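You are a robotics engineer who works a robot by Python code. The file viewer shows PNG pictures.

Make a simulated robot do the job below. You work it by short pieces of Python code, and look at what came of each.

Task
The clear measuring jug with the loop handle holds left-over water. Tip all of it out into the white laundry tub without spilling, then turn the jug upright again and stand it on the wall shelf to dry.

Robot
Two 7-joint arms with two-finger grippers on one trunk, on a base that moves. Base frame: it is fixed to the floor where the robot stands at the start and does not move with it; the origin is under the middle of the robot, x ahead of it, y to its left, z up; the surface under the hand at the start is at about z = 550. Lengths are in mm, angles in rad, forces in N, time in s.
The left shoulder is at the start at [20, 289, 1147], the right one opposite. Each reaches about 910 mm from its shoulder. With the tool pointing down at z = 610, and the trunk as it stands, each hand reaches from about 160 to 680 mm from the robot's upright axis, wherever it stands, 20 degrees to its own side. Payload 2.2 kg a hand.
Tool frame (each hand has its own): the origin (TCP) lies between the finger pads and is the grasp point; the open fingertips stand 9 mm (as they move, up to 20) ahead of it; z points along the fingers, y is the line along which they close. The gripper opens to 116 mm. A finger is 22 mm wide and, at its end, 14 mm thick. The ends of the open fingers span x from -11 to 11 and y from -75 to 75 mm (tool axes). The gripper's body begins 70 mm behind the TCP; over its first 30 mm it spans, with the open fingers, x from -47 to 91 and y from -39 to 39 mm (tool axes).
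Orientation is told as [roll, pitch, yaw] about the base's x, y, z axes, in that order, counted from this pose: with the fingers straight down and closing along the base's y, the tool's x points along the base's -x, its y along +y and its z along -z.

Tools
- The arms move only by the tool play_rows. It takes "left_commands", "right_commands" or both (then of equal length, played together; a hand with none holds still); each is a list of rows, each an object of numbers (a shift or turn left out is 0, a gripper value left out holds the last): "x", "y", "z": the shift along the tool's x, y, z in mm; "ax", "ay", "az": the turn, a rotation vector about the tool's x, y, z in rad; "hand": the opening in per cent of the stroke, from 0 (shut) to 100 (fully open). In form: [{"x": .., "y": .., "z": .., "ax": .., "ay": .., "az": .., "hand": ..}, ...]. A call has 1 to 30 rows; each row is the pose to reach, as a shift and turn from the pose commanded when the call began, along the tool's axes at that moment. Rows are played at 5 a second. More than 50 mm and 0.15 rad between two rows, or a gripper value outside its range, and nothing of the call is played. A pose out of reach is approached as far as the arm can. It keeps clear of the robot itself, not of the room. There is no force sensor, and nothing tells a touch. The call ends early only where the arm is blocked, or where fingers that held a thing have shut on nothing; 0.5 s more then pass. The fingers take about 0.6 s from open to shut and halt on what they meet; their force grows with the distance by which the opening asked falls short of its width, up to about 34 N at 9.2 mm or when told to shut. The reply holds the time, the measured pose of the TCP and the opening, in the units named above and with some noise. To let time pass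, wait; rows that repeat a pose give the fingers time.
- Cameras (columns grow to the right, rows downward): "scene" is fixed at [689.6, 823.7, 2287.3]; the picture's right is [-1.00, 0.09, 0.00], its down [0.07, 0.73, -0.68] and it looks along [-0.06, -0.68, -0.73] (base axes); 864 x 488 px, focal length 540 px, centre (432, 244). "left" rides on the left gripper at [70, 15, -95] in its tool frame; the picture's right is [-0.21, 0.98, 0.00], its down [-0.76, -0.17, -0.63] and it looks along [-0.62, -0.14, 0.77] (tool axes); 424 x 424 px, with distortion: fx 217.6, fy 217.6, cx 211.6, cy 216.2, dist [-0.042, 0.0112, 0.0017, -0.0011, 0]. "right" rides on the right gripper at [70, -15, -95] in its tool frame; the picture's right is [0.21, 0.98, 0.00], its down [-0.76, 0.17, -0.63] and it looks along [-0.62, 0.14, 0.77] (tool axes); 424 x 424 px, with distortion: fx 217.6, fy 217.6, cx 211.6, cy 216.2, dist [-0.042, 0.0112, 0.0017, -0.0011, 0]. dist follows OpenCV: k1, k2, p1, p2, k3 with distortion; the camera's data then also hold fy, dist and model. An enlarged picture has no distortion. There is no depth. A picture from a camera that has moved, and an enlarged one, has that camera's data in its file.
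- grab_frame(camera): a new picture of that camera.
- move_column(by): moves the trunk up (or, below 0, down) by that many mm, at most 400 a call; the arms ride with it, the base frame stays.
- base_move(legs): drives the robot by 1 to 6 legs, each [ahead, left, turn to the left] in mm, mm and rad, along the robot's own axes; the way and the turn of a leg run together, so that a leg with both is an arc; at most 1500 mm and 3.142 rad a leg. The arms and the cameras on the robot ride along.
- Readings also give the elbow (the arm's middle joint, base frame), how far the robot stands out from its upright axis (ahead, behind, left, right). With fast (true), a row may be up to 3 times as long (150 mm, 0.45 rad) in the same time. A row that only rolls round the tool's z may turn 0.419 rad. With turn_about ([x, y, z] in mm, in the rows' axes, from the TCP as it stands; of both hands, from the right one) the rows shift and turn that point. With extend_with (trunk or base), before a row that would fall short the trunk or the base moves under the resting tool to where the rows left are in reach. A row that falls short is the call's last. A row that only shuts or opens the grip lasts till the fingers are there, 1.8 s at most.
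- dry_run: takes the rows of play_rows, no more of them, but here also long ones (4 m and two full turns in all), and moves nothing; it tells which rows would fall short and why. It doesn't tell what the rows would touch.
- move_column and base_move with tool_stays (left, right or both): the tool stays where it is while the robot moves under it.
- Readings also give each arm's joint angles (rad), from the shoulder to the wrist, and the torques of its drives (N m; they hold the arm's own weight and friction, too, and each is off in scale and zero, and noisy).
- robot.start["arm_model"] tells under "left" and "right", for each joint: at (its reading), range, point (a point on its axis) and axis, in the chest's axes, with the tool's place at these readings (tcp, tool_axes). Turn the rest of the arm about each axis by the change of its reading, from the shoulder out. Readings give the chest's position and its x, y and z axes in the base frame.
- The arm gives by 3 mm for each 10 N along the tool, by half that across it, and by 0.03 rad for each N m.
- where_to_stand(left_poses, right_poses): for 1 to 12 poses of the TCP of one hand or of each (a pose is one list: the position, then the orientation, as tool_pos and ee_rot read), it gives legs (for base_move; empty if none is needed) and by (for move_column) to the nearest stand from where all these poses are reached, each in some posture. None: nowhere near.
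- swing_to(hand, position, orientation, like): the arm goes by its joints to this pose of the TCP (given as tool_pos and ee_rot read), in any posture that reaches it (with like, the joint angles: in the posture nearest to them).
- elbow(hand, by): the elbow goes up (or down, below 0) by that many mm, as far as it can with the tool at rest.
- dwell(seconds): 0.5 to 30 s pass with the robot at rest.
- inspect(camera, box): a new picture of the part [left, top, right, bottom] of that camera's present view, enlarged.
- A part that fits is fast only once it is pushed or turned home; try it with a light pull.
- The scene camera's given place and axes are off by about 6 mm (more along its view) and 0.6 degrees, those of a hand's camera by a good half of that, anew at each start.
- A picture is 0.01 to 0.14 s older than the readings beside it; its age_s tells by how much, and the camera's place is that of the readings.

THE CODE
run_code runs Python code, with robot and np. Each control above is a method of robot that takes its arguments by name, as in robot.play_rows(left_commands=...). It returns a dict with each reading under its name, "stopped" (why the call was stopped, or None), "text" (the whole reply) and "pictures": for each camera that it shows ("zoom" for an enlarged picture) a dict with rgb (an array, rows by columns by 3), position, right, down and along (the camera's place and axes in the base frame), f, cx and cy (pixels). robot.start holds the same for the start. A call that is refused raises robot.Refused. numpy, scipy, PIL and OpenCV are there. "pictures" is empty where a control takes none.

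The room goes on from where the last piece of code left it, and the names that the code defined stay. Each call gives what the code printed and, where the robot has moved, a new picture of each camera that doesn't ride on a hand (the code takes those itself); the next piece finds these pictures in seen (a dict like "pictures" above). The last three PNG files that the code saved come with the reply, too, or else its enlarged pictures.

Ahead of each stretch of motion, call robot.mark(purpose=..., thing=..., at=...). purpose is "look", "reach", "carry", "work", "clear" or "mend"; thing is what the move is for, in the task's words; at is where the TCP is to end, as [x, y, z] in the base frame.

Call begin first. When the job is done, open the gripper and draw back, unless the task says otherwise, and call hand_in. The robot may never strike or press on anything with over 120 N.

Request:
begin()

```text
The code runs in /workdir/runs/start0.
time: 0.0
left_tool_pos: [472.5, 44.4, 997.6]
left_ee_rot: [0.0, 0.001, 0.0]
left_width: 114.2
left_joint angles: [2.471, -0.134, 0.562, 1.686, -0.335, -0.836, 0.756]
left_joint torques: [18.03, 6.85, 3.23, -5.99, 0.11, -0.1, -0.11]
left_elbow: [260.4, 222.8, 1411.4]
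right_tool_pos: [398.1, -374.0, 997.6]
right_ee_rot: [0.001, -0.001, -0.001]
right_width: 114.4
right_joint angles: [2.733, 0.005, -0.257, 2.152, 0.173, -0.597, -0.38]
right_joint torques: [12.49, -2.24, -2.32, -3.35, -0.09, -0.08, 0.09]
right_elbow: [193.1, -298.6, 1467.6]
trunk travel left (down, up): [-290.0, 200.0]
robot x, y, heading: [3.2, 1.3, 0.002]
stands out: [531.0, 275.0, 351.0, 450.0]
chest position: [4.1, -2.3, 1146.0]
chest axes: [[1.0, 0.0, -0.0037], [0.0, 1.0, 0.0015], [0.0037, -0.0015, 1.0]]
at 0 s; pictures: scene
```

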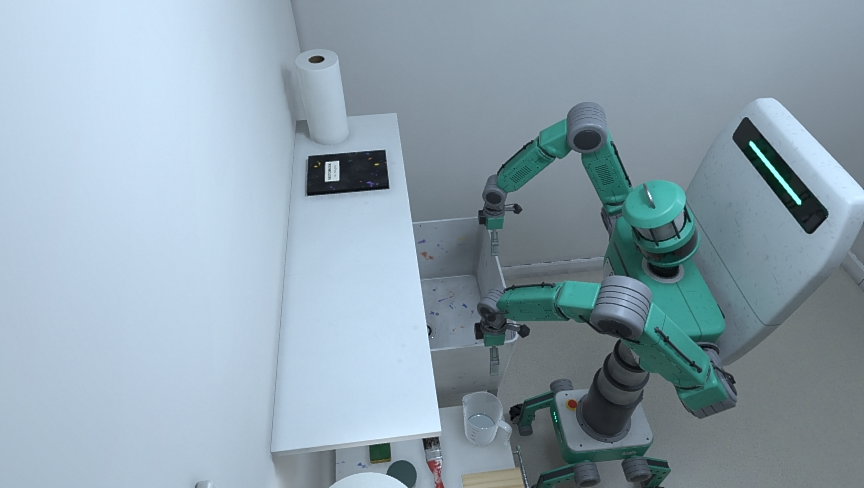

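```python
import json
from PIL import Image
def save(p,name):
    Image.fromarray(p['rgb']).save(name)
print({k:v for k,v in robot.start.items() if k not in('pictures','text')})
r=robot.inspect(camera='scene',box=[420,360,560,480]); Z1=r['pictures']['zoom']; save(Z1,'z1.png')
print({k:v for k,v in Z1.items() if k!='rgb'},Z1['rgb'].shape)
r=robot.grab_frame(camera='left'); L0=r['pictures']['left']; save(L0,'l0.png')
r=robot.grab_frame(camera='right'); R0=r['pictures']['right']; save(R0,'r0.png')
print({k:v for k,v in L0.items() if k!='rgb'})
S0=robot.start['pictures']['scene']
print({k:v for k,v in S0.items() if k!='rgb'})
```

```text
{'stopped': None, 'time': 0.0, 'left_tool_pos': [472.5, 44.4, 997.6], 'left_ee_rot': [0.0, 0.001, 0.0], 'left_width': 114.2, 'left_joint angles': [2.471, -0.134, 0.562, 1.686, -0.335, -0.836, 0.756], 'left_joint torques': [18.03, 6.85, 3.23, -5.99, 0.11, -0.1, -0.11], 'left_elbow': [260.4, 222.8, 1411.4], 'right_tool_pos': [398.1, -374.0, 997.6], 'right_ee_rot': [0.001, -0.001, -0.001], 'right_width': 114.4, 'right_joint angles': [2.733, 0.005, -0.257, 2.152, 0.173, -0.597, -0.38], 'right_joint torques': [12.49, -2.24, -2.32, -3.35, -0.09, -0.08, 0.09], 'right_elbow': [193.1, -298.6, 1467.6], 'trunk travel left (down, up)': [-290.0, 200.0], 'robot x, y, heading': [3.2, 1.3, 0.002], 'stands out': [531.0, 275.0, 351.0, 450.0], 'chest position': [4.1, -2.3, 1146.0], 'chest axes': [[1.0, 0.0, -0.0037], [0.0, 1.0, 0.0015], [0.0037, -0.0015, 1.0]], 'arm_model': {'left': {'at': [2.47121, -0.13387, 0.56252, 1.68686, -0.33493, -0.83689, 0.75538], 'range': [[-1.15192, 2.96706], [-0.40143, 2.56563], [-2.56563, 2.56563], [0.03491, 2.51327], [-2.86234, 2.86234], [-2.00713, 2.00713], [-3.00197, 3.00197]], 'point': [[15.7, 217.4, 0.8], [15.7, 290.3, 0.7],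 [82.7, 275.9, 85.7], [258.2, 225.6, 266.1], [338.2, 164.7, 216.8], [462.9, 48.0, 65.0], [463.3, 47.9, 10.0]], 'axis': [[0.0, -1.0, 0.0015], [-0.7859, 0.0009, 0.6184], [-0.6129, 0.1322, -0.779], [0.489, 0.8379, -0.2424], [-0.5456, 0.5106, 0.6645], [-0.6855, -0.7281, -0.0034], [-0.0075, 0.0024, 1.0]], 'slides': [False, False, False, False, False, False, False], 'tcp': [464.4, 47.5, -142.6], 'tool_axes': [[-1.0, -0.0002, -0.0075], [-0.0001, 1.0, -0.0024], [0.0075, -0.0024, -1.0]]}, 'right': {'at': [2.73388, 0.00489, -0.25604, 2.15182, 0.17296, -0.5969, -0.38013], 'range': [[-1.15192, 2.96706], [-0.40143, 2.56563], [-2.56563, 2.56563], [0.03491, 2.51327], [-2.86234, 2.86234], [-2.00713, 2.00713], [-3.00197, 3.00197]], 'point': [[15.7, -213.9, 1.4], [15.7, -286.8, 1.5], [58.7, -287.2, 101.9], [186.6, -296.0, 324.3], [268.9, -323.1, 253.3], [389.4, -371.1, 65.2], [389.7, -371.2, 10.2]], 'axis': [[0.0, -1.0, 0.0015], [0.9195, -0.0006, -0.393], [0.393, -0.0034, 0.9195], [0.2347, 0.9672, -0.0967], [0.5274, -0.2103, -0.8232], [-0.3717, -0.9283, -0.001], [0.0068, -0.0016, -1.0]], 'slides': [False, False, False, False, False, False, False], 'tcp': [390.8, -371.5, -142.4], 'tool_axes': [[-1.0, 0.0007, -0.0068], [0.0007, 1.0, -0.0016], [0.0068, -0.0016, -1.0]]}}}
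{'position': array([ 689.6,  823.7, 2287.3]), 'right': array([-0.9956,  0.0936,  0.    ]), 'down': array([ 0.0688,  0.7317, -0.6781]), 'along': array([-0.0635, -0.6752, -0.7349]), 'f': 2195.5, 'cx': 196.1, 'cy': -471.7, 'age_s': 0.122} (488, 864, 3)
{'position': array([ 400.4,   59.6, 1093.6]), 'right': array([ 2.144e-01,  9.767e-01, -6.000e-04]), 'down': array([ 0.7565, -0.1656,  0.6328]), 'along': array([ 0.618 , -0.1361, -0.7744]), 'f': 217.6, 'cx': 211.6, 'cy': 216.2, 'fy': 217.6, 'dist': array([-0.042 ,  0.0112,  0.0017, -0.0011,  0.    ]), 'model': 'radial', 'age_s': 0.109}
{'position': array([ 689.6,  823.7, 2287.3]), 'right': array([-0.9956,  0.0936,  0.    ]), 'down': array([ 0.0688,  0.7317, -0.6781]), 'along': array([-0.0635, -0.6752, -0.7349]), 'f': 539.9, 'cx': 432.0, 'cy': 244.0, 'age_s': 0.122}
at 0 s; pictures: z1.png, l0.png, r0.png
```

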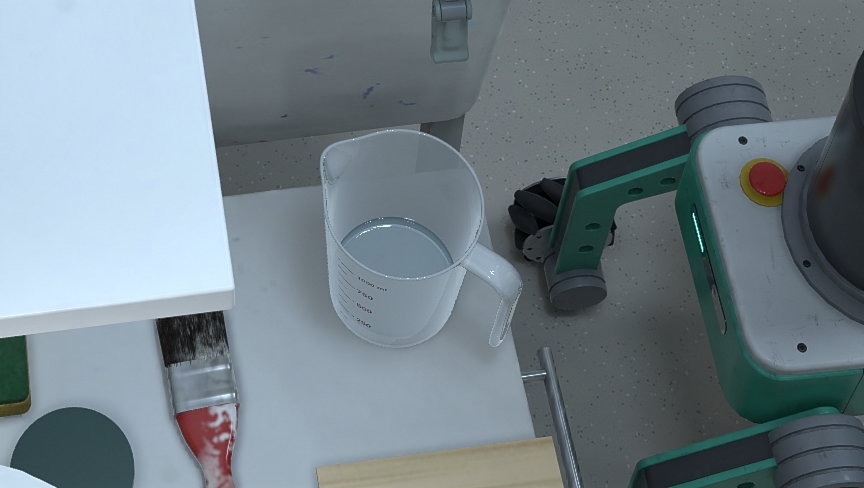

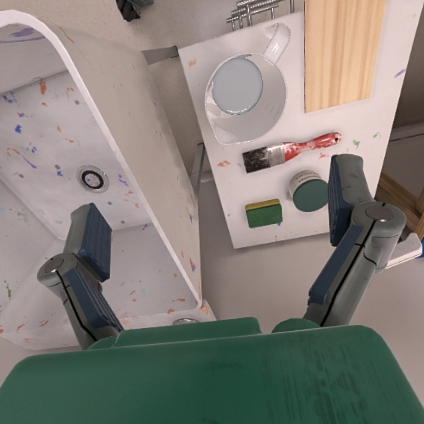

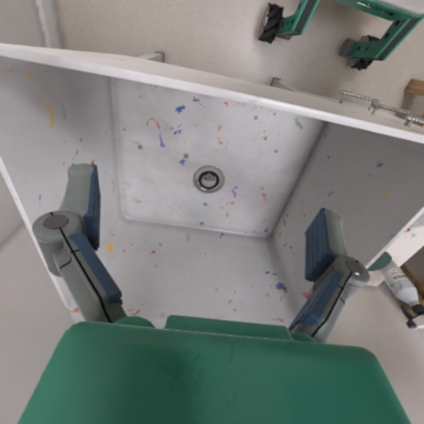

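```python
r=robot.inspect(camera='left',box=[180,10,320,150]); ZL=r['pictures']['zoom']; save(ZL,'zl.png')
print({k:v for k,v in ZL.items() if k!='rgb'},ZL['rgb'].shape)
r=robot.inspect(camera='scene',box=[440,380,540,455]); ZS=r['pictures']['zoom']; save(ZS,'zs.png')
print({k:v for k,v in ZS.items() if k!='rgb'},ZS['rgb'].shape)
Image.fromarray(S0['rgb']).resize((1728,976),Image.LANCZOS).save('s0.png')
```

```text
{'position': array([ 400.4,   59.6, 1093.6]), 'right': array([ 2.144e-01,  9.767e-01, -6.000e-04]), 'down': array([ 0.7565, -0.1656,  0.6328]), 'along': array([ 0.618 , -0.1361, -0.7744]), 'f': 621.2, 'cx': 96.6, 'cy': 614.1, 'age_s': 0.109} (424, 424, 3)
{'position': array([ 689.6,  823.7, 2287.3]), 'right': array([-0.9956,  0.0936,  0.    ]), 'down': array([ 0.0688,  0.7317, -0.6781]), 'along': array([-0.0635, -0.6752, -0.7349]), 'f': 3512.9, 'cx': 54.6, 'cy': -884.9, 'age_s': 0.122} (488, 864, 3)
at 0 s; pictures: zl.png, zs.png, s0.png
```

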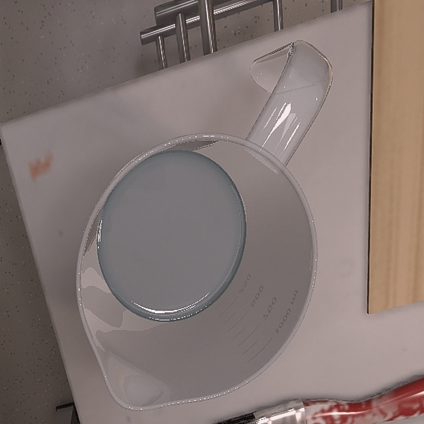

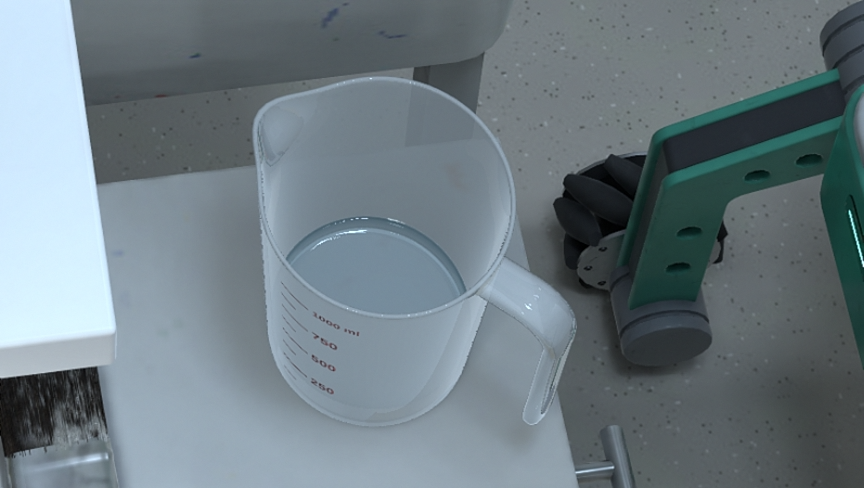

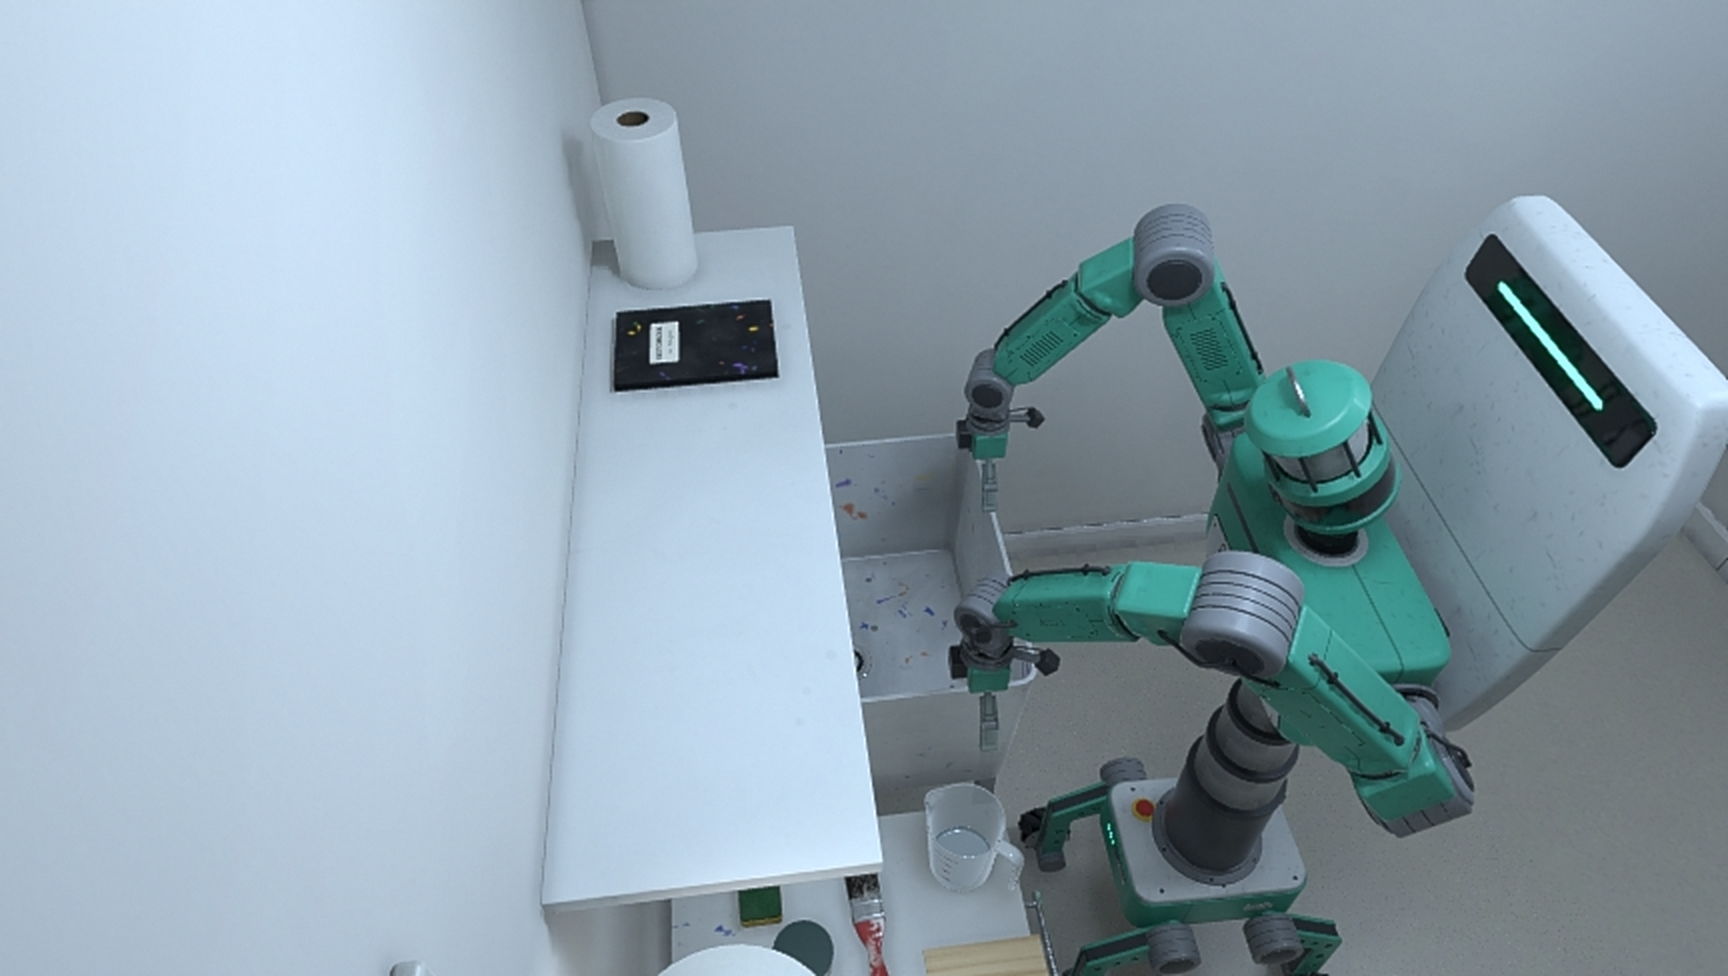

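```python
import cv2
from scipy.spatial.transform import Rotation as Rot
from scipy.optimize import least_squares
def ray(p,u,v):
    if 'dist' in p and p['dist'] is not None:
        K=np.array([[p['f'],0,p['cx']],[0,p.get('fy',p['f']),p['cy']],[0,0,1]])
        x,y=cv2.undistortPoints(np.array([[[u,v]]],float),K,np.array(p['dist'])).ravel()
    else:
        x=(u-p['cx'])/p['f']; y=(v-p['cy'])/p['f']
    d=np.array(p['along'])+x*np.array(p['right'])+y*np.array(p['down'])
    return np.array(p['position'],float),d/np.linalg.norm(d)
def onz(p,u,v,z):
    o,d=ray(p,u,v); return o+d*(z-o[2])/d[2]
def tri(*obs):
    A=np.zeros((3,3));b=np.zeros(3);rs=[]
    for p,u,v in obs:
        o,d=ray(p,u,v);M=np.eye(3)-np.outer(d,d);A+=M;b+=M@o;rs.append((o,M))
    X=np.linalg.solve(A,b)
    return X.round(1),[round(float(np.linalg.norm(M@(X-o))),1) for o,M in rs]
def proj(p,X):
    X=np.atleast_2d(X)-p['position']
    c=np.stack([X@p['right'],X@p['down'],X@p['along']],1)
    if 'dist' in p and p['dist'] is not None:
        K=np.array([[p['f'],0,p['cx']],[0,p.get('fy',p['f']),p['cy']],[0,0,1]])
        return cv2.projectPoints(c,np.zeros(3),np.zeros(3),K,np.array(p['dist']))[0].reshape(-1,2)
    return np.stack([p['f']*c[:,0]/c[:,2]+p['cx'],p['f']*c[:,1]/c[:,2]+p['cy']],1)
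print('spout',tri((ZS,256,116),(ZL,118,405)))
print('handle root',tri((ZS,490,277),(ZL,268,152)))
print('handle tip',tri((ZS,531,421),(ZL,258,70)))
print('board corner',tri((Z1,318,467),(ZL,367,313)))
print('table corner', onz(ZL,1,123,550), onz(L0,178,49,550), onz(L0,235,249,550))
print('tub drain',tri((L0,93,179),(R0,209,179)))
r=robot.inspect(camera='scene',box=[300,400,460,488]); ZA=r['pictures']['zoom']; save(ZA,'za.png')
r=robot.inspect(camera='scene',box=[380,190,560,400]); ZT=r['pictures']['zoom']; save(ZT,'zt.png')
Image.fromarray(L0['rgb']).resize((1272,1272),Image.LANCZOS).save('l0b.png')
```

```text
spout (array([526.4,  48.7, 741.8]), [8.0, 8.0])
handle root (array([428.4, 136.8, 729.6]), [5.8, 5.8])
handle tip (array([399.8, 157.4, 606.6]), [4.9, 4.9])
board corner (array([549.7, 231.6, 601.5]), [8.4, 8.4])
table corner [394.83045629  -6.71644276 550.        ] [394.96609412  -8.42060758 550.        ] [1005.00690443   14.85429109  550.        ]
tub drain (array([ 624.7, -332.3,  558. ]), [1.0, 1.0])
at 0 s; pictures: za.png, zt.png, l0b.png
```

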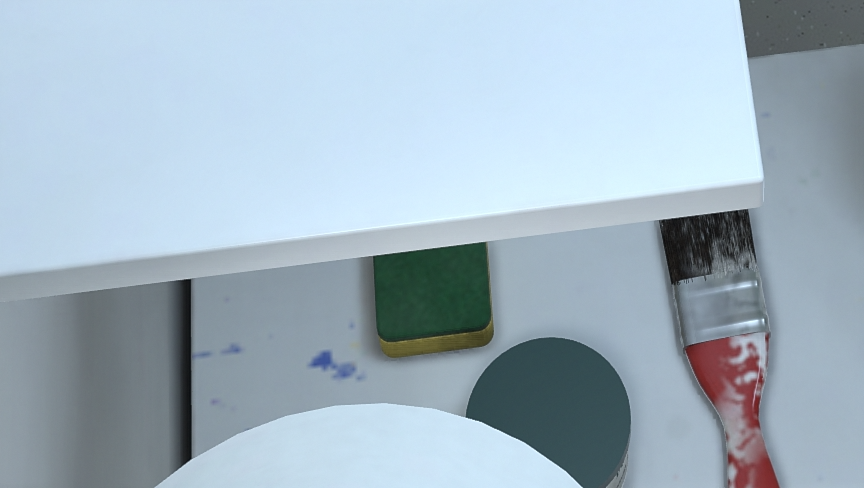

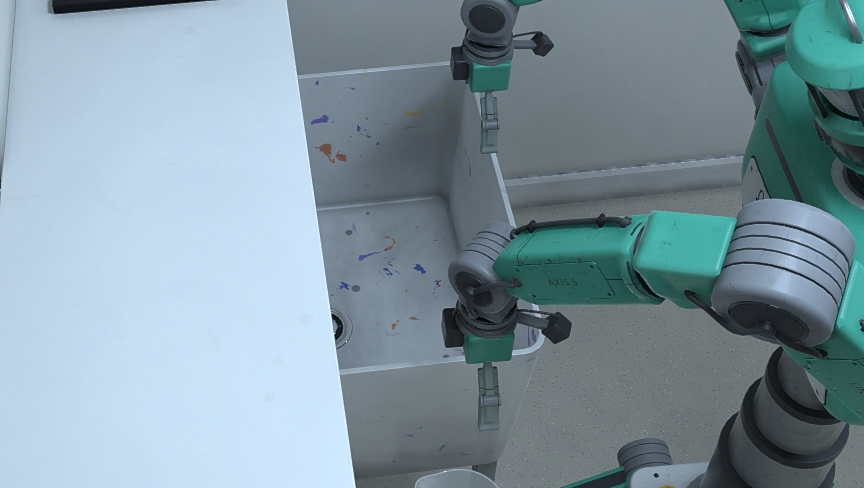

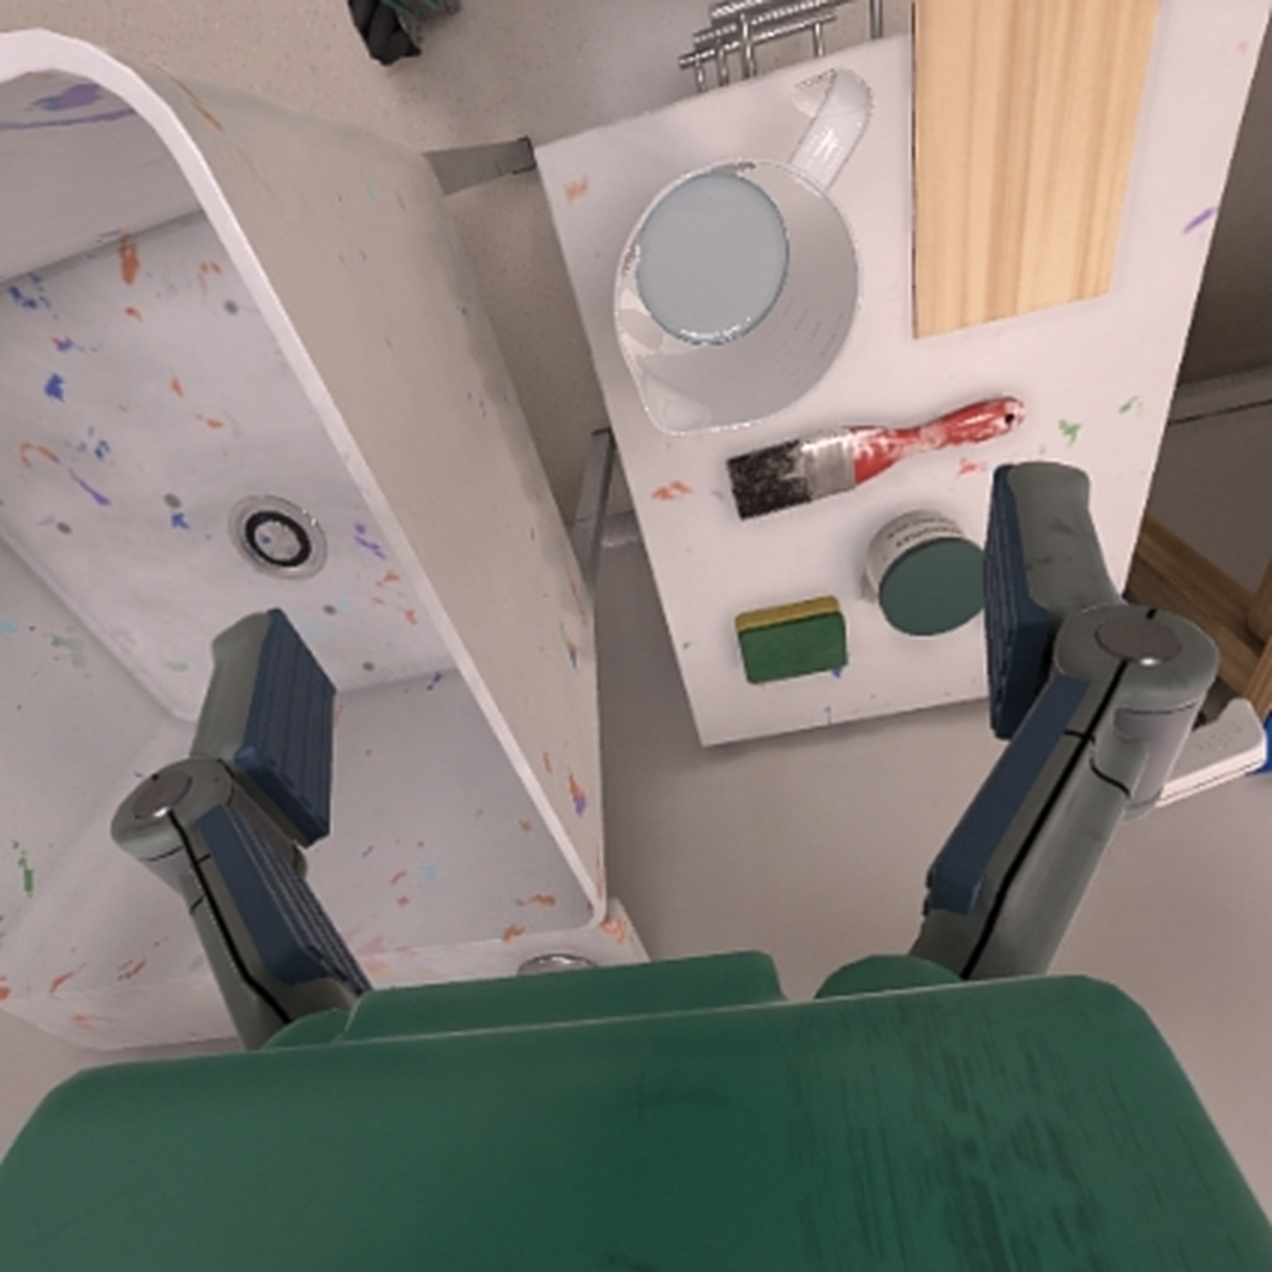

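```python
def zoom(cam,box,name=None,scale=1):
    p=robot.inspect(camera=cam,box=box)['pictures']['zoom']
    if name:
        im=Image.fromarray(p['rgb'])
        if scale!=1: im=im.resize((im.width*scale,im.height*scale),Image.LANCZOS)
        im.save(name)
    return p
ZB=zoom('scene',[410,215,520,350],'zb.png')
ZLT=zoom('left',[0,60,170,230],'zlt.png',2)
ZRT=zoom('right',[110,80,290,260],'zrt.png',2)
```

```text
at 0 s; pictures: zb.png, zlt.png, zrt.png
```

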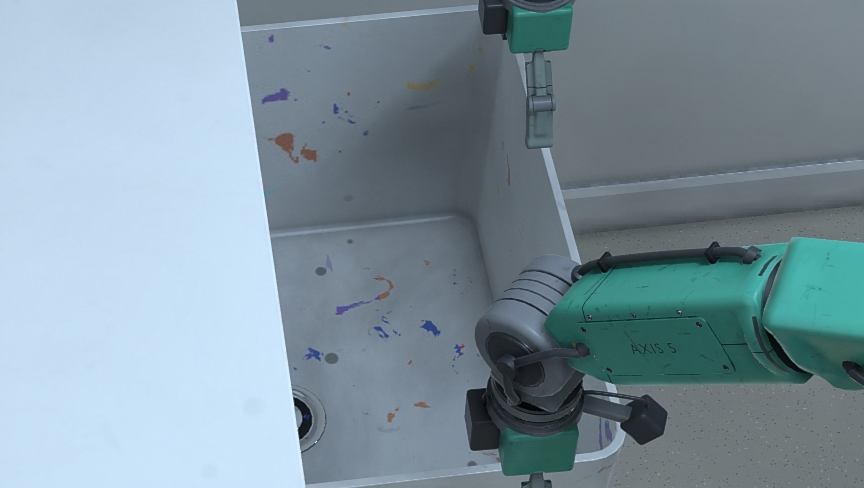

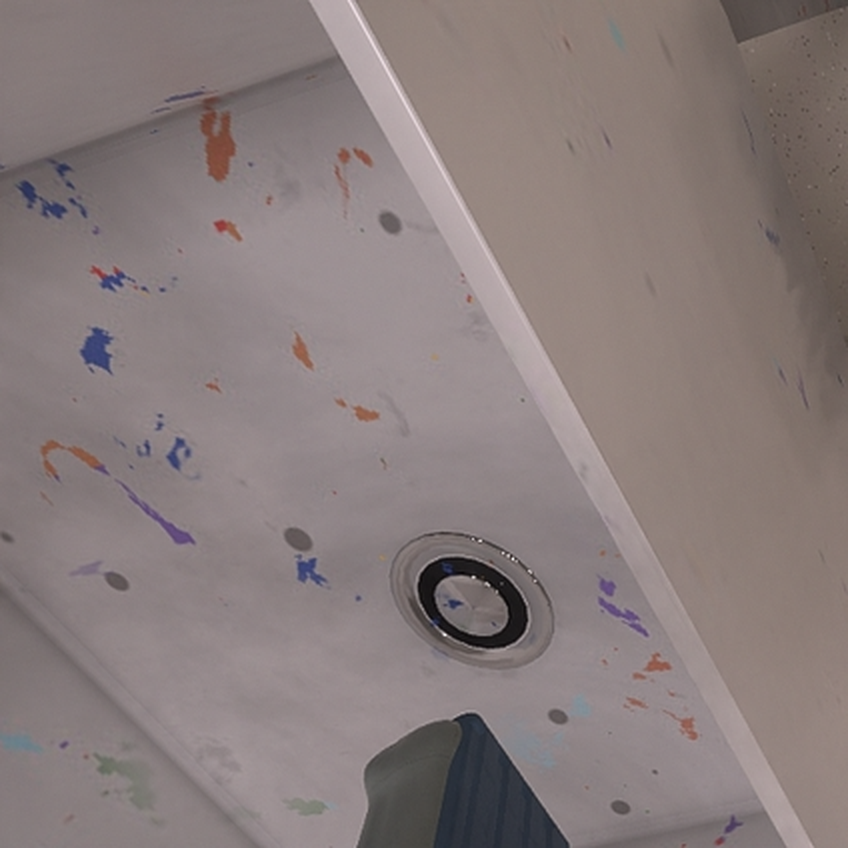

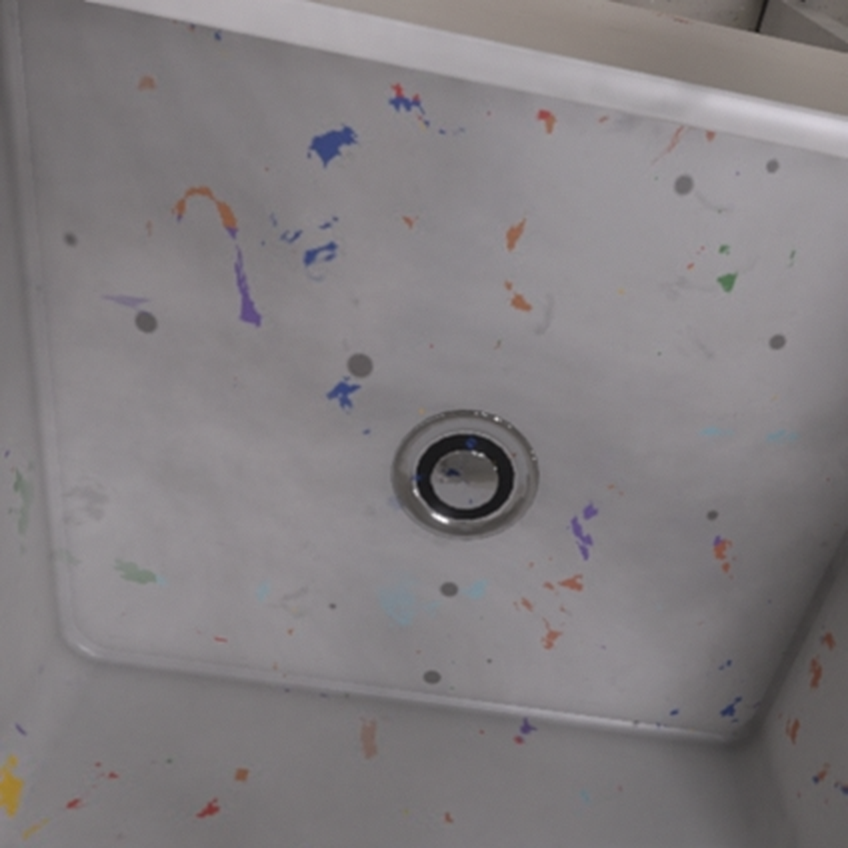

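```python
ZLB=zoom('left',[220,100,350,230],'zlb.png',2)
ZG=zoom('scene',[460,290,540,385],'zg.png')
ZLc=zoom('left',[190,10,310,150],'zlc.png',2)
```

```text
at 0 s; pictures: zlb.png, zg.png, zlc.png
```

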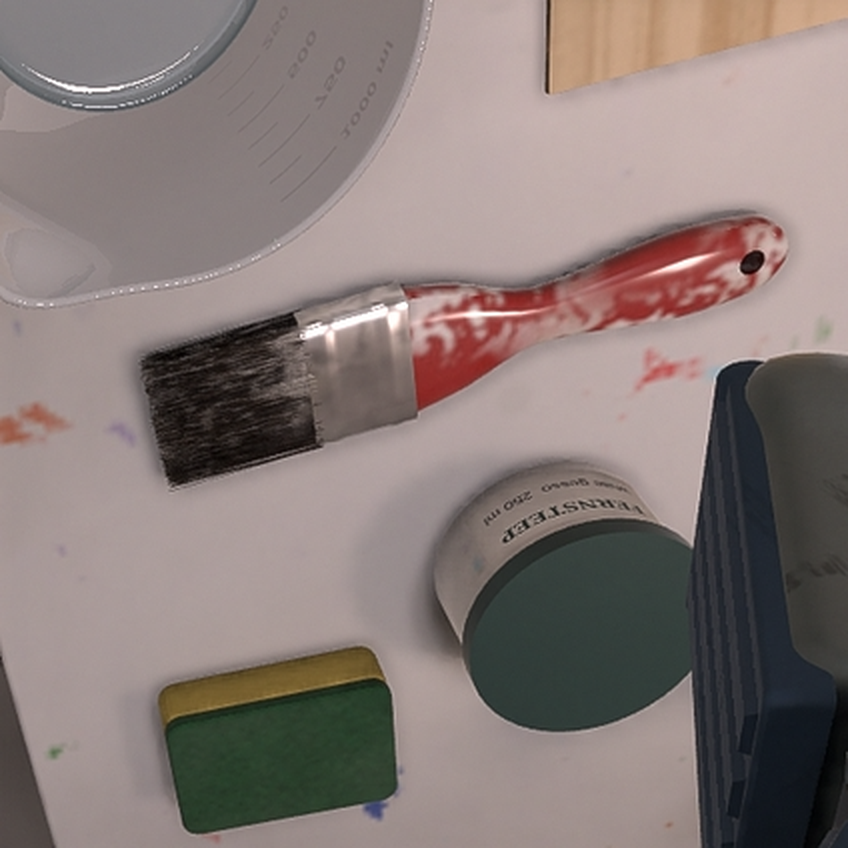

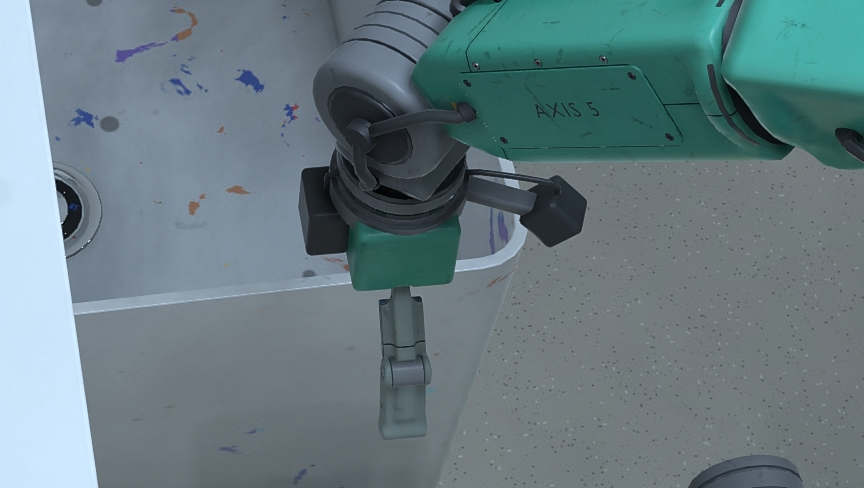

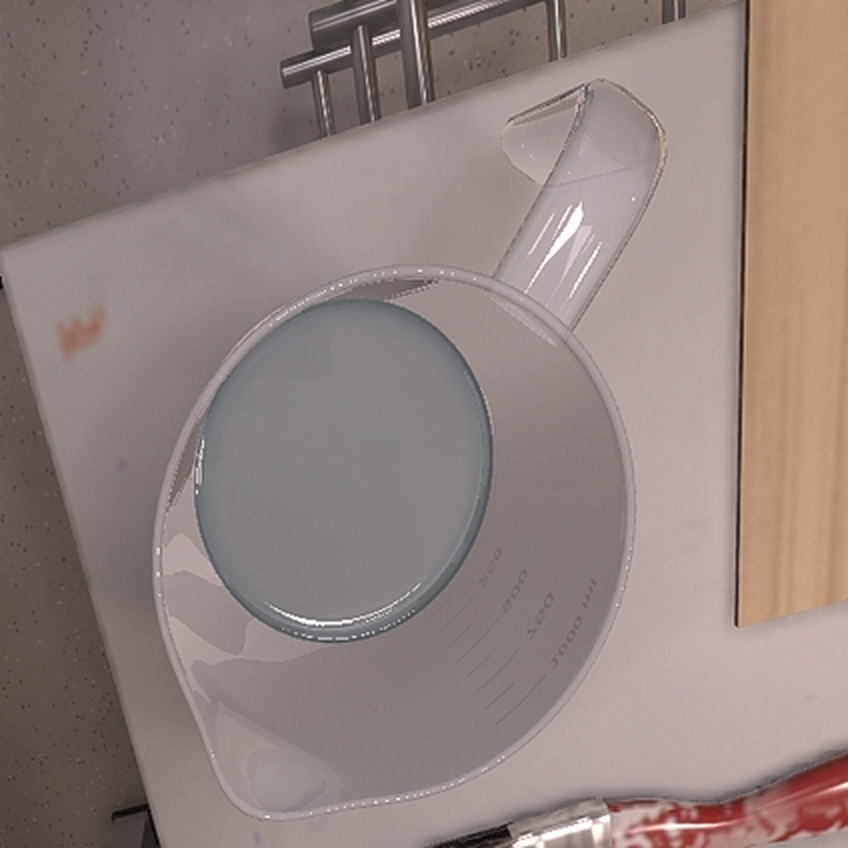

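```python
def h(p,u,v): return (p,(u+.5)/2-.5,(v+.5)/2-.5)
pts={
'dotA':[('s',ZB,331,358),('l',)+h(ZLT,298,539),('r',)+h(ZRT,360,365)],
'dotB':[('s',ZB,320.5,271),('l',)+h(ZLT,117,581),('r',)+h(ZRT,146,322)],
'dotC':[('s',ZB,350,241.5),('l',)+h(ZLT,7,537),('r',)+h(ZRT,70,239)],
'blue':[('s',ZB,430,328),('l',)+h(ZLT,97,349),('r',)+h(ZRT,331,145)],
'or':[('s',ZB,422,405),('l',)+h(ZLT,303,352),('r',)+h(ZRT,515,235)],
'dotD':[('s',ZG,309,274),('l',)+h(ZLT,390,222),('r',)+h(ZRT,683,185)],
'dotE':[('l',)+h(ZLT,558,717),('r',)+h(ZRT,449,589)],
'dotF':[('l',)+h(ZLT,621,807),('r',)+h(ZRT,432,677)],
'board':[('s',Z1,317.5,466.5),('l',)+h(ZLc,739,627)],
'ferr1':[('s',ZA,685,346),('l',)+h(ZLB,417,412)],
'ferr2':[('s',ZA,768,333),('l',)+h(ZLB,405,288)],
'bspot':[('s',ZA,323,360),('l',)+h(ZLB,375,809)],
'spout':[('s',ZS,258,116),('l',)+h(ZLc,240,811)],
'750':[('s',ZS,325,343),('l',)+h(ZLc,540,617)],
'250':[('s',ZS,322,387),('l',)+h(ZLc,491,567)],
'500':[('s',ZS,323,364),('l',)+h(ZLc,515,592)],
}
known=[('s',ZG,403,438,np.array([472.5,44.4+71,997.6-8])),('s',ZB,540,148,np.array([398.1,-374+71,997.6-8]))]
def corr(p,c):
    q=dict(p);R=Rot.from_rotvec(c[3:]).as_matrix()
    q['position']=np.array(p['position'])+c[:3]
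    for k in('right','down','along'):q[k]=R@np.array(p[k])
    return q
names=list(pts)
X0=np.array([tri(*[o[1:] for o in pts[n]])[0] for n in names])
ci={'s':0,'l':1,'r':2}
def perp(p,u,v,X):
    o,d=ray(p,u,v);return np.cross(d,X-o)
def res(x):
    C=x[:18].reshape(3,6);X=x[18:].reshape(-1,3);r=[]
    for i,n in enumerate(names):
        for c,p,u,v in pts[n]: r+=list(perp(corr(p,C[ci[c]]),u,v,X[i])/0.8)
    for c,p,u,v,P in known: r+=list(perp(corr(p,C[0]),u,v,P)/2.5)
    r+=list(C[0,:3]/5)+list(C[0,3:]/0.007)
    for k in(1,2): r+=list(C[k,:3]/2.5)+list(C[k,3:]/0.0045)
    zz=[X[names.index(n),2] for n in('dotA','dotB','dotC','blue','or','dotD','dotE','dotF')]
    r+=list((np.array(zz)-np.mean(zz))/3)
    return np.array(r)
sol=least_squares(res,np.r_[np.zeros(18),X0.ravel()],x_scale=np.r_[np.tile([1,1,1,.001,.001,.001],3),np.ones(X0.size)])
C=sol.x[:18].reshape(3,6);print(C.round(4),sol.cost)
for n,X in zip(names,sol.x[18:].reshape(-1,3)):print(n,X.round(1),[round(float(np.linalg.norm(perp(corr(p,C[ci[c]]),u,v,X))),1) for c,p,u,v in pts[n]])
cs=lambda p:corr(p,C[0]);cl=lambda p:corr(p,C[1]);cr=lambda p:corr(p,C[2])
for c,p,u,v,P in known: print(perp(cs(p),u,v,P),perp(p,u,v,P))
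```

```text
[[ 4.4067e+00 -2.1957e+00 -9.0570e-01 -2.4000e-03 -5.4000e-03  4.3000e-03]
 [ 2.4632e+00  7.2920e-01 -2.5500e+00  4.0000e-03 -3.2000e-03  2.1000e-03]
 [-1.7364e+00 -2.4600e-02  2.1049e+00 -9.0000e-04  1.0000e-04  1.5000e-03]] 8.958007344647655
dotA [ 573.4 -405.6  552.4] [0.4, 0.2, 0.3]
dotB [ 573.9 -524.7  552.6] [0.2, 0.2, 0.3]
dotC [ 536.9 -564.   552.5] [0.1, 0.3, 0.2]
blue [ 461.7 -435.8  552.1] [0.3, 0.6, 0.4]
or [ 484.  -336.1  552.8] [0.5, 0.2, 0.3]
dotD [ 441.6 -258.7  552.9] [0.3, 0.5, 0.4]
dotE [ 716.9 -324.8  552.9] [0.3, 0.3]
dotF [ 795.9 -321.3  552.9] [0.0, 0.0]
board [559.6 230.3 605.5] [0.4, 0.4]
ferr1 [661.5 185.1 612.9] [0.8, 0.8]
ferr2 [613.5 181.4 611.3] [0.8, 0.8]
bspot [868.9 169.1 602.2] [0.4, 0.4]
spout [536.6  46.7 738.3] [0.7, 0.7]
750 [515.5 141.6 695. ] [0.2, 0.2]
250 [513.3 138.3 636.9] [0.0, 0.0]
500 [514.6 139.9 667.2] [0.0, 0.0]
[-0.61026104 -1.50327413  0.92277176] [ -5.79264469 -14.0718953    8.649693  ]
[ 1.08786252 -0.18945402 -0.08394852] [ -3.85503062 -12.21940113  11.47517969]
at 0 s; pictures: none, as the robot has not moved
```

```python
ZSc=cs(ZS);ZLcc=cl(ZLc)
rimS=[(380,78),(430,88),(480,122),(508,170),(515,210),(506,250),(470,291),(430,312),(390,317),(340,306),(300,281),(272,243)]
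rimL=[(420,270),(480,281),(580,350),(620,425),(630,500),(622,590),(583,675),(520,745),(440,790),(330,288),(250,340),(190,430),(160,530)]
def rr(x):
    r=[]
    for u,v in rimS: r.append(np.linalg.norm(onz(ZSc,u,v,x[2])[:2]-x[:2])-x[3])
    for u,v in rimL: r.append(np.linalg.norm(onz(ZLcc,*h(0,u,v)[1:],x[2])[:2]-x[:2])-x[3])
    return r
s=least_squares(rr,[480,90,738,58]);print(s.x,np.round(s.fun,1))
JC=s.x
# base
for z in(598,600,602):
    P=np.array([onz(ZSc,u,v,z+2) for u,v in[(300,400),(340,421),(380,427),(420,417),(450,392)]])
    print(z,np.linalg.norm(P[:,:2]-JC[:2],axis=1))
# water
wl=[(350,299),(450,340),(493,450),(460,570),(340,642),(230,590),(195,480),(230,365)]
def rw(x):
    r=[np.linalg.norm(onz(ZLcc,*h(0,u,v)[1:],x[0])[:2]-JC[:2])-x[1] for u,v in wl]
    r+=[np.linalg.norm(onz(ZSc,u,v,x[0])[:2]-JC[:2])-x[1] for u,v in [(288,256),(320,226),(365,216),(420,232),(455,268)]]
    return r
s=least_squares(rw,[620,50]);print('water',s.x,np.round(s.fun,1))
# handle
print('root L',onz(ZLcc,*h(0,495,274)[1:],732),onz(ZLcc,*h(0,572,330)[1:],732))
for z in(730,720,710): print('outer',z,onz(ZLcc,*h(0,590,83)[1:],z),onz(ZLcc,*h(0,666,138)[1:],z))
print('tip',tri((ZSc,531,421),(ZLcc,)+h(0,528,158)[1:]))
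print('knee',tri((ZSc,568,325),(ZLcc,)+h(0,635,100)[1:]))
L0c=cl(L0);R0c=cr(R0);S0c=cs(S0)
print('table',onz(ZLcc,*h(0,2,249)[1:],600),onz(L0c,234,248,600),onz(L0c,304,11,600),onz(L0c,422,2,600),onz(L0c,375,198,600))
print('table s',onz(cs(ZA),192,350,600),onz(cs(Z1),535,436,600),onz(cs(Z1),225,196,600))
Image.fromarray(R0['rgb']).resize((1272,1272),Image.LANCZOS).save('r0b.png')
ZH=zoom('scene',[488,412,524,446],'zh.png')
ZHL=zoom('left',[255,15,300,70],'zhl.png',2)
```

```text
[482.10903105  95.29345949 744.69919148  59.01559008] [ 0.2 -0.  -0.1 -0.4  0.3  0.4 -0.8 -0.4 -0.2  0.   0.5  0.3  0.3  0.1
  0.1  0.2 -0.5  0.2 -0.1 -0.2  0.1  0.4  0.5 -0.5 -0.4]
598 [50.99583049 49.80887823 50.008424   50.30741641 50.06339779]
600 [51.68870152 50.6375258  50.81962351 50.96192249 50.45332658]
602 [52.38610955 51.46650162 51.63173703 51.622148   50.85512897]
water [619.67665999  48.82305756] [-0.3 -0.1 -0.1  0.4 -0.  -0.2 -0.1  0.7 -0.4  0.5  0.2 -0.1 -0.6]
root L [429.33733957 126.6997843  732.        ] [443.71233507 143.72116228 732.        ]
outer 730 [401.0376946  148.96790791 730.        ] [413.60158449 165.08919705 730.        ]
outer 720 [400.98713397 151.42293308 720.        ] [413.89900588 167.99073352 720.        ]
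outer 710 [400.93657334 153.87795825 710.        ] [414.19642727 170.89226999 710.        ]
tip (array([413.5, 157.8, 621.5]), [0.6, 0.6])
knee (array([406.6, 158.4, 729.4]), [0.7, 0.7])
table [400.35775649   2.01318599 600.        ] [946.9000929   20.38510745 600.        ] [393.48256402 223.91623083 600.        ] [422.05877395 415.88623831 600.        ] [830.75813112 438.11511502 600.        ]
table s [943.89732769 155.99609231 600.        ] [392.15644333 221.25051862 600.        ] [606.67808174   7.52808719 600.        ]
at 0 s; pictures: r0b.png, zh.png, zhl.png
```

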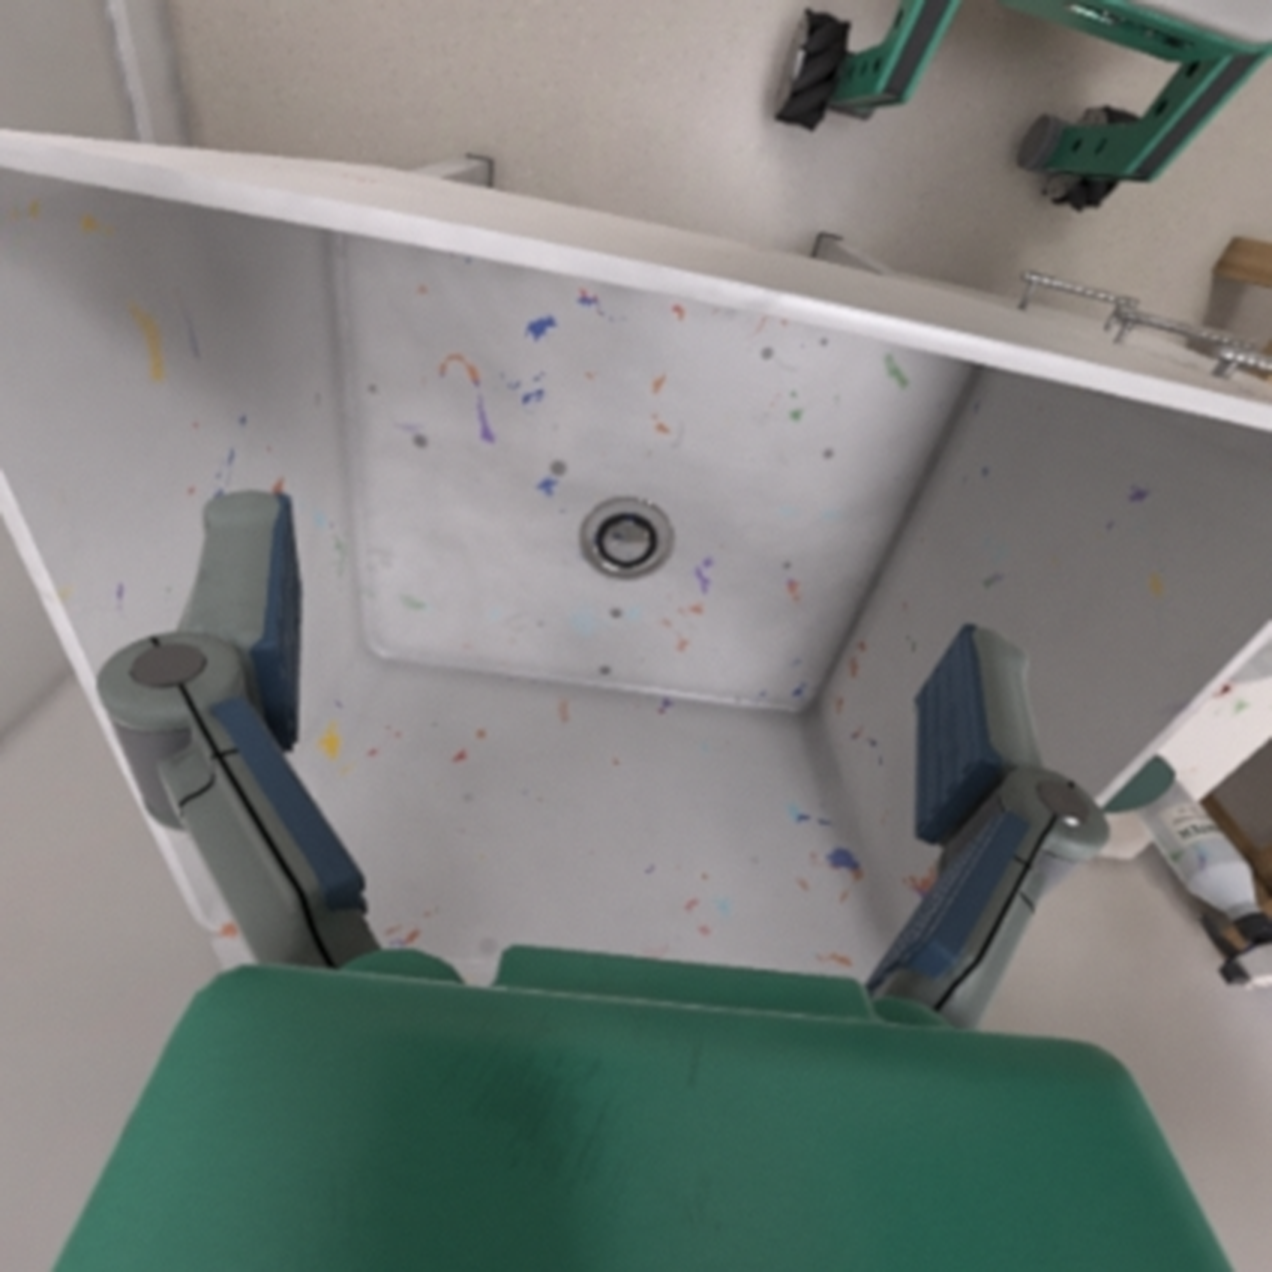

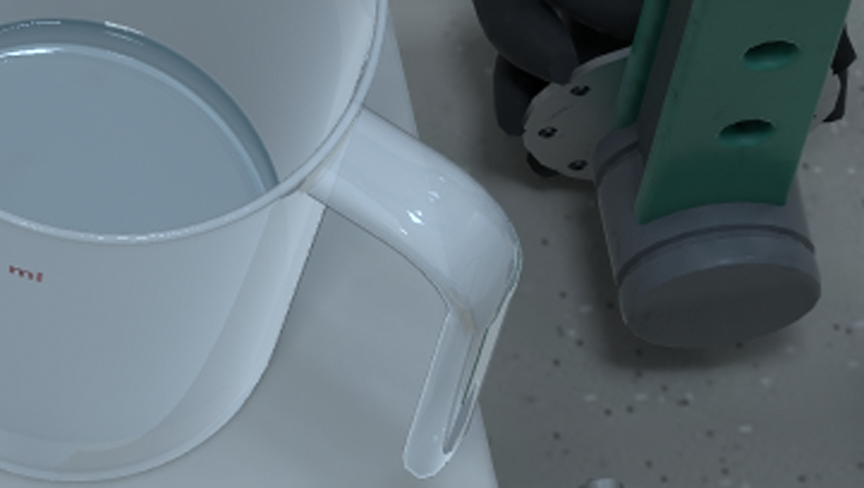

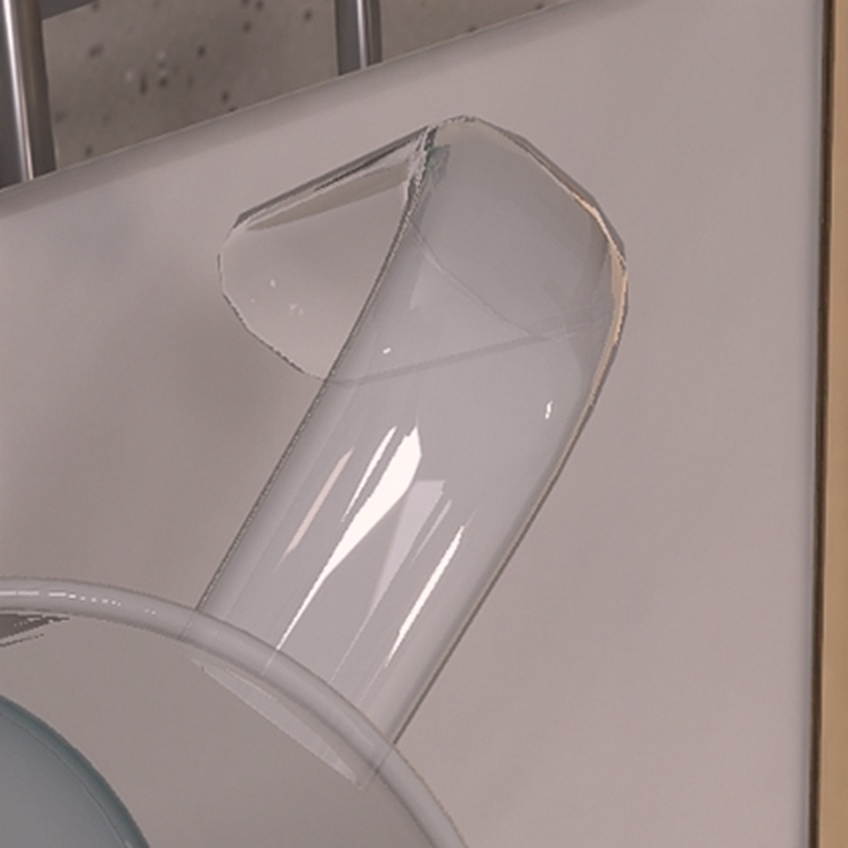

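```python
def t3(u,v): return ((u+.5)/3-.5,(v+.5)/3-.5)
ZGc=cs(ZG);ZBc=cs(ZB)
for z in(850,870,880,890,900,910):
    print(z,'left rim L',onz(L0c,*t3(300,335),z).round(),onz(L0c,*t3(480,690),z).round(),onz(L0c,*t3(598,905),z).round(),'S',onz(ZGc,100,305,z).round(),onz(ZGc,330,282,z).round(),'R',onz(R0c,*t3(1200,707),z).round())
    print('   front R',onz(R0c,*t3(300,205),z).round(),onz(R0c,*t3(1000,355),z).round(),'S',onz(ZBc,560,200,z).round(),'L',onz(L0c,*t3(5,55),z).round(),' far S',onz(ZBc,300,23,z).round(),'R',onz(R0c,*t3(40,575),z).round())
# wall: floor-wall line in L0
print('skirting',onz(L0c,*t3(620,513),0),onz(L0c,*t3(1220,385),0))
for z in(1200,1250,1300,1350,1400):
    print(z,[onz(S0c,u,v,z).round()[:2] for u,v in[(441,431),(271,451),(397,113),(296,121)]])
ZW=zoom('left',[170,140,260,330],'zw.png',2)
ZSh=zoom('scene',[250,380,460,488],'zsh.png')
ZSf=zoom('scene',[270,40,420,210],'zsf.png')
```

```text
850 left rim L [433. -64. 850.] [605. -63. 850.] [819. -56. 850.] S [612. -64. 850.] [473. -67. 850.] R [495. -42. 850.]
   front R [ 366. -491.  850.] [ 359. -250.  850.] S [ 358. -358.  850.] L [ 349. -106.  850.]  far S [ 586. -622.  850.] R [ 536. -621.  850.]
870 left rim L [431. -54. 870.] [588. -53. 870.] [785. -47. 870.] S [613. -52. 870.] [476. -55. 870.] R [481. -71. 870.]
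   front R [ 363. -483.  870.] [ 357. -261.  870.] S [ 363. -342.  870.] L [353. -92. 870.]  far S [ 587. -601.  870.] R [ 519. -602.  870.]
880 left rim L [430. -49. 880.] [580. -48. 880.] [767. -42. 880.] S [614. -46. 880.] [478. -49. 880.] R [474. -85. 880.]
   front R [ 361. -479.  880.] [ 355. -267.  880.] S [ 365. -333.  880.] L [355. -86. 880.]  far S [ 588. -591.  880.] R [ 510. -593.  880.]
890 left rim L [428. -44. 890.] [572. -42. 890.] [750. -37. 890.] S [614. -39. 890.] [479. -42. 890.] R [467. -99. 890.]
   front R [ 360. -475.  890.] [ 354. -273.  890.] S [ 367. -325.  890.] L [358. -79. 890.]  far S [ 589. -581.  890.] R [ 502. -584.  890.]
900 left rim L [427. -38. 900.] [563. -37. 900.] [733. -32. 900.] S [615. -33. 900.] [481. -36. 900.] R [ 460. -114.  900.]
   front R [ 358. -471.  900.] [ 352. -279.  900.] S [ 370. -317.  900.] L [360. -72. 900.]  far S [ 590. -571.  900.] R [ 493. -574.  900.]
910 left rim L [426. -33. 910.] [555. -32. 910.] [716. -27. 910.] S [616. -27. 910.] [482. -30. 910.] R [ 453. -128.  910.]
   front R [ 356. -467.  910.] [ 351. -284.  910.] S [ 372. -309.  910.] L [362. -65. 910.]  far S [ 590. -561.  910.] R [ 485. -565.  910.]
skirting [953.38512109 -84.59428601   0.        ] [928.47020252 950.49755052   0.        ]
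1200 [array([639., 348.]), array([986., 358.]), array([ 677., -823.]), array([1030., -808.])]
1250 [array([641., 369.]), array([973., 379.]), array([ 678., -747.]), array([1014., -733.])]
1300 [array([644., 391.]), array([959., 400.]), array([ 679., -671.]), array([ 999., -658.])]
1350 [array([646., 413.]), array([946., 422.]), array([ 679., -596.]), array([ 983., -583.])]
1400 [array([649., 435.]), array([932., 443.]), array([ 680., -520.]), array([ 968., -508.])]
at 0 s; pictures: zw.png, zsh.png, zsf.png
```

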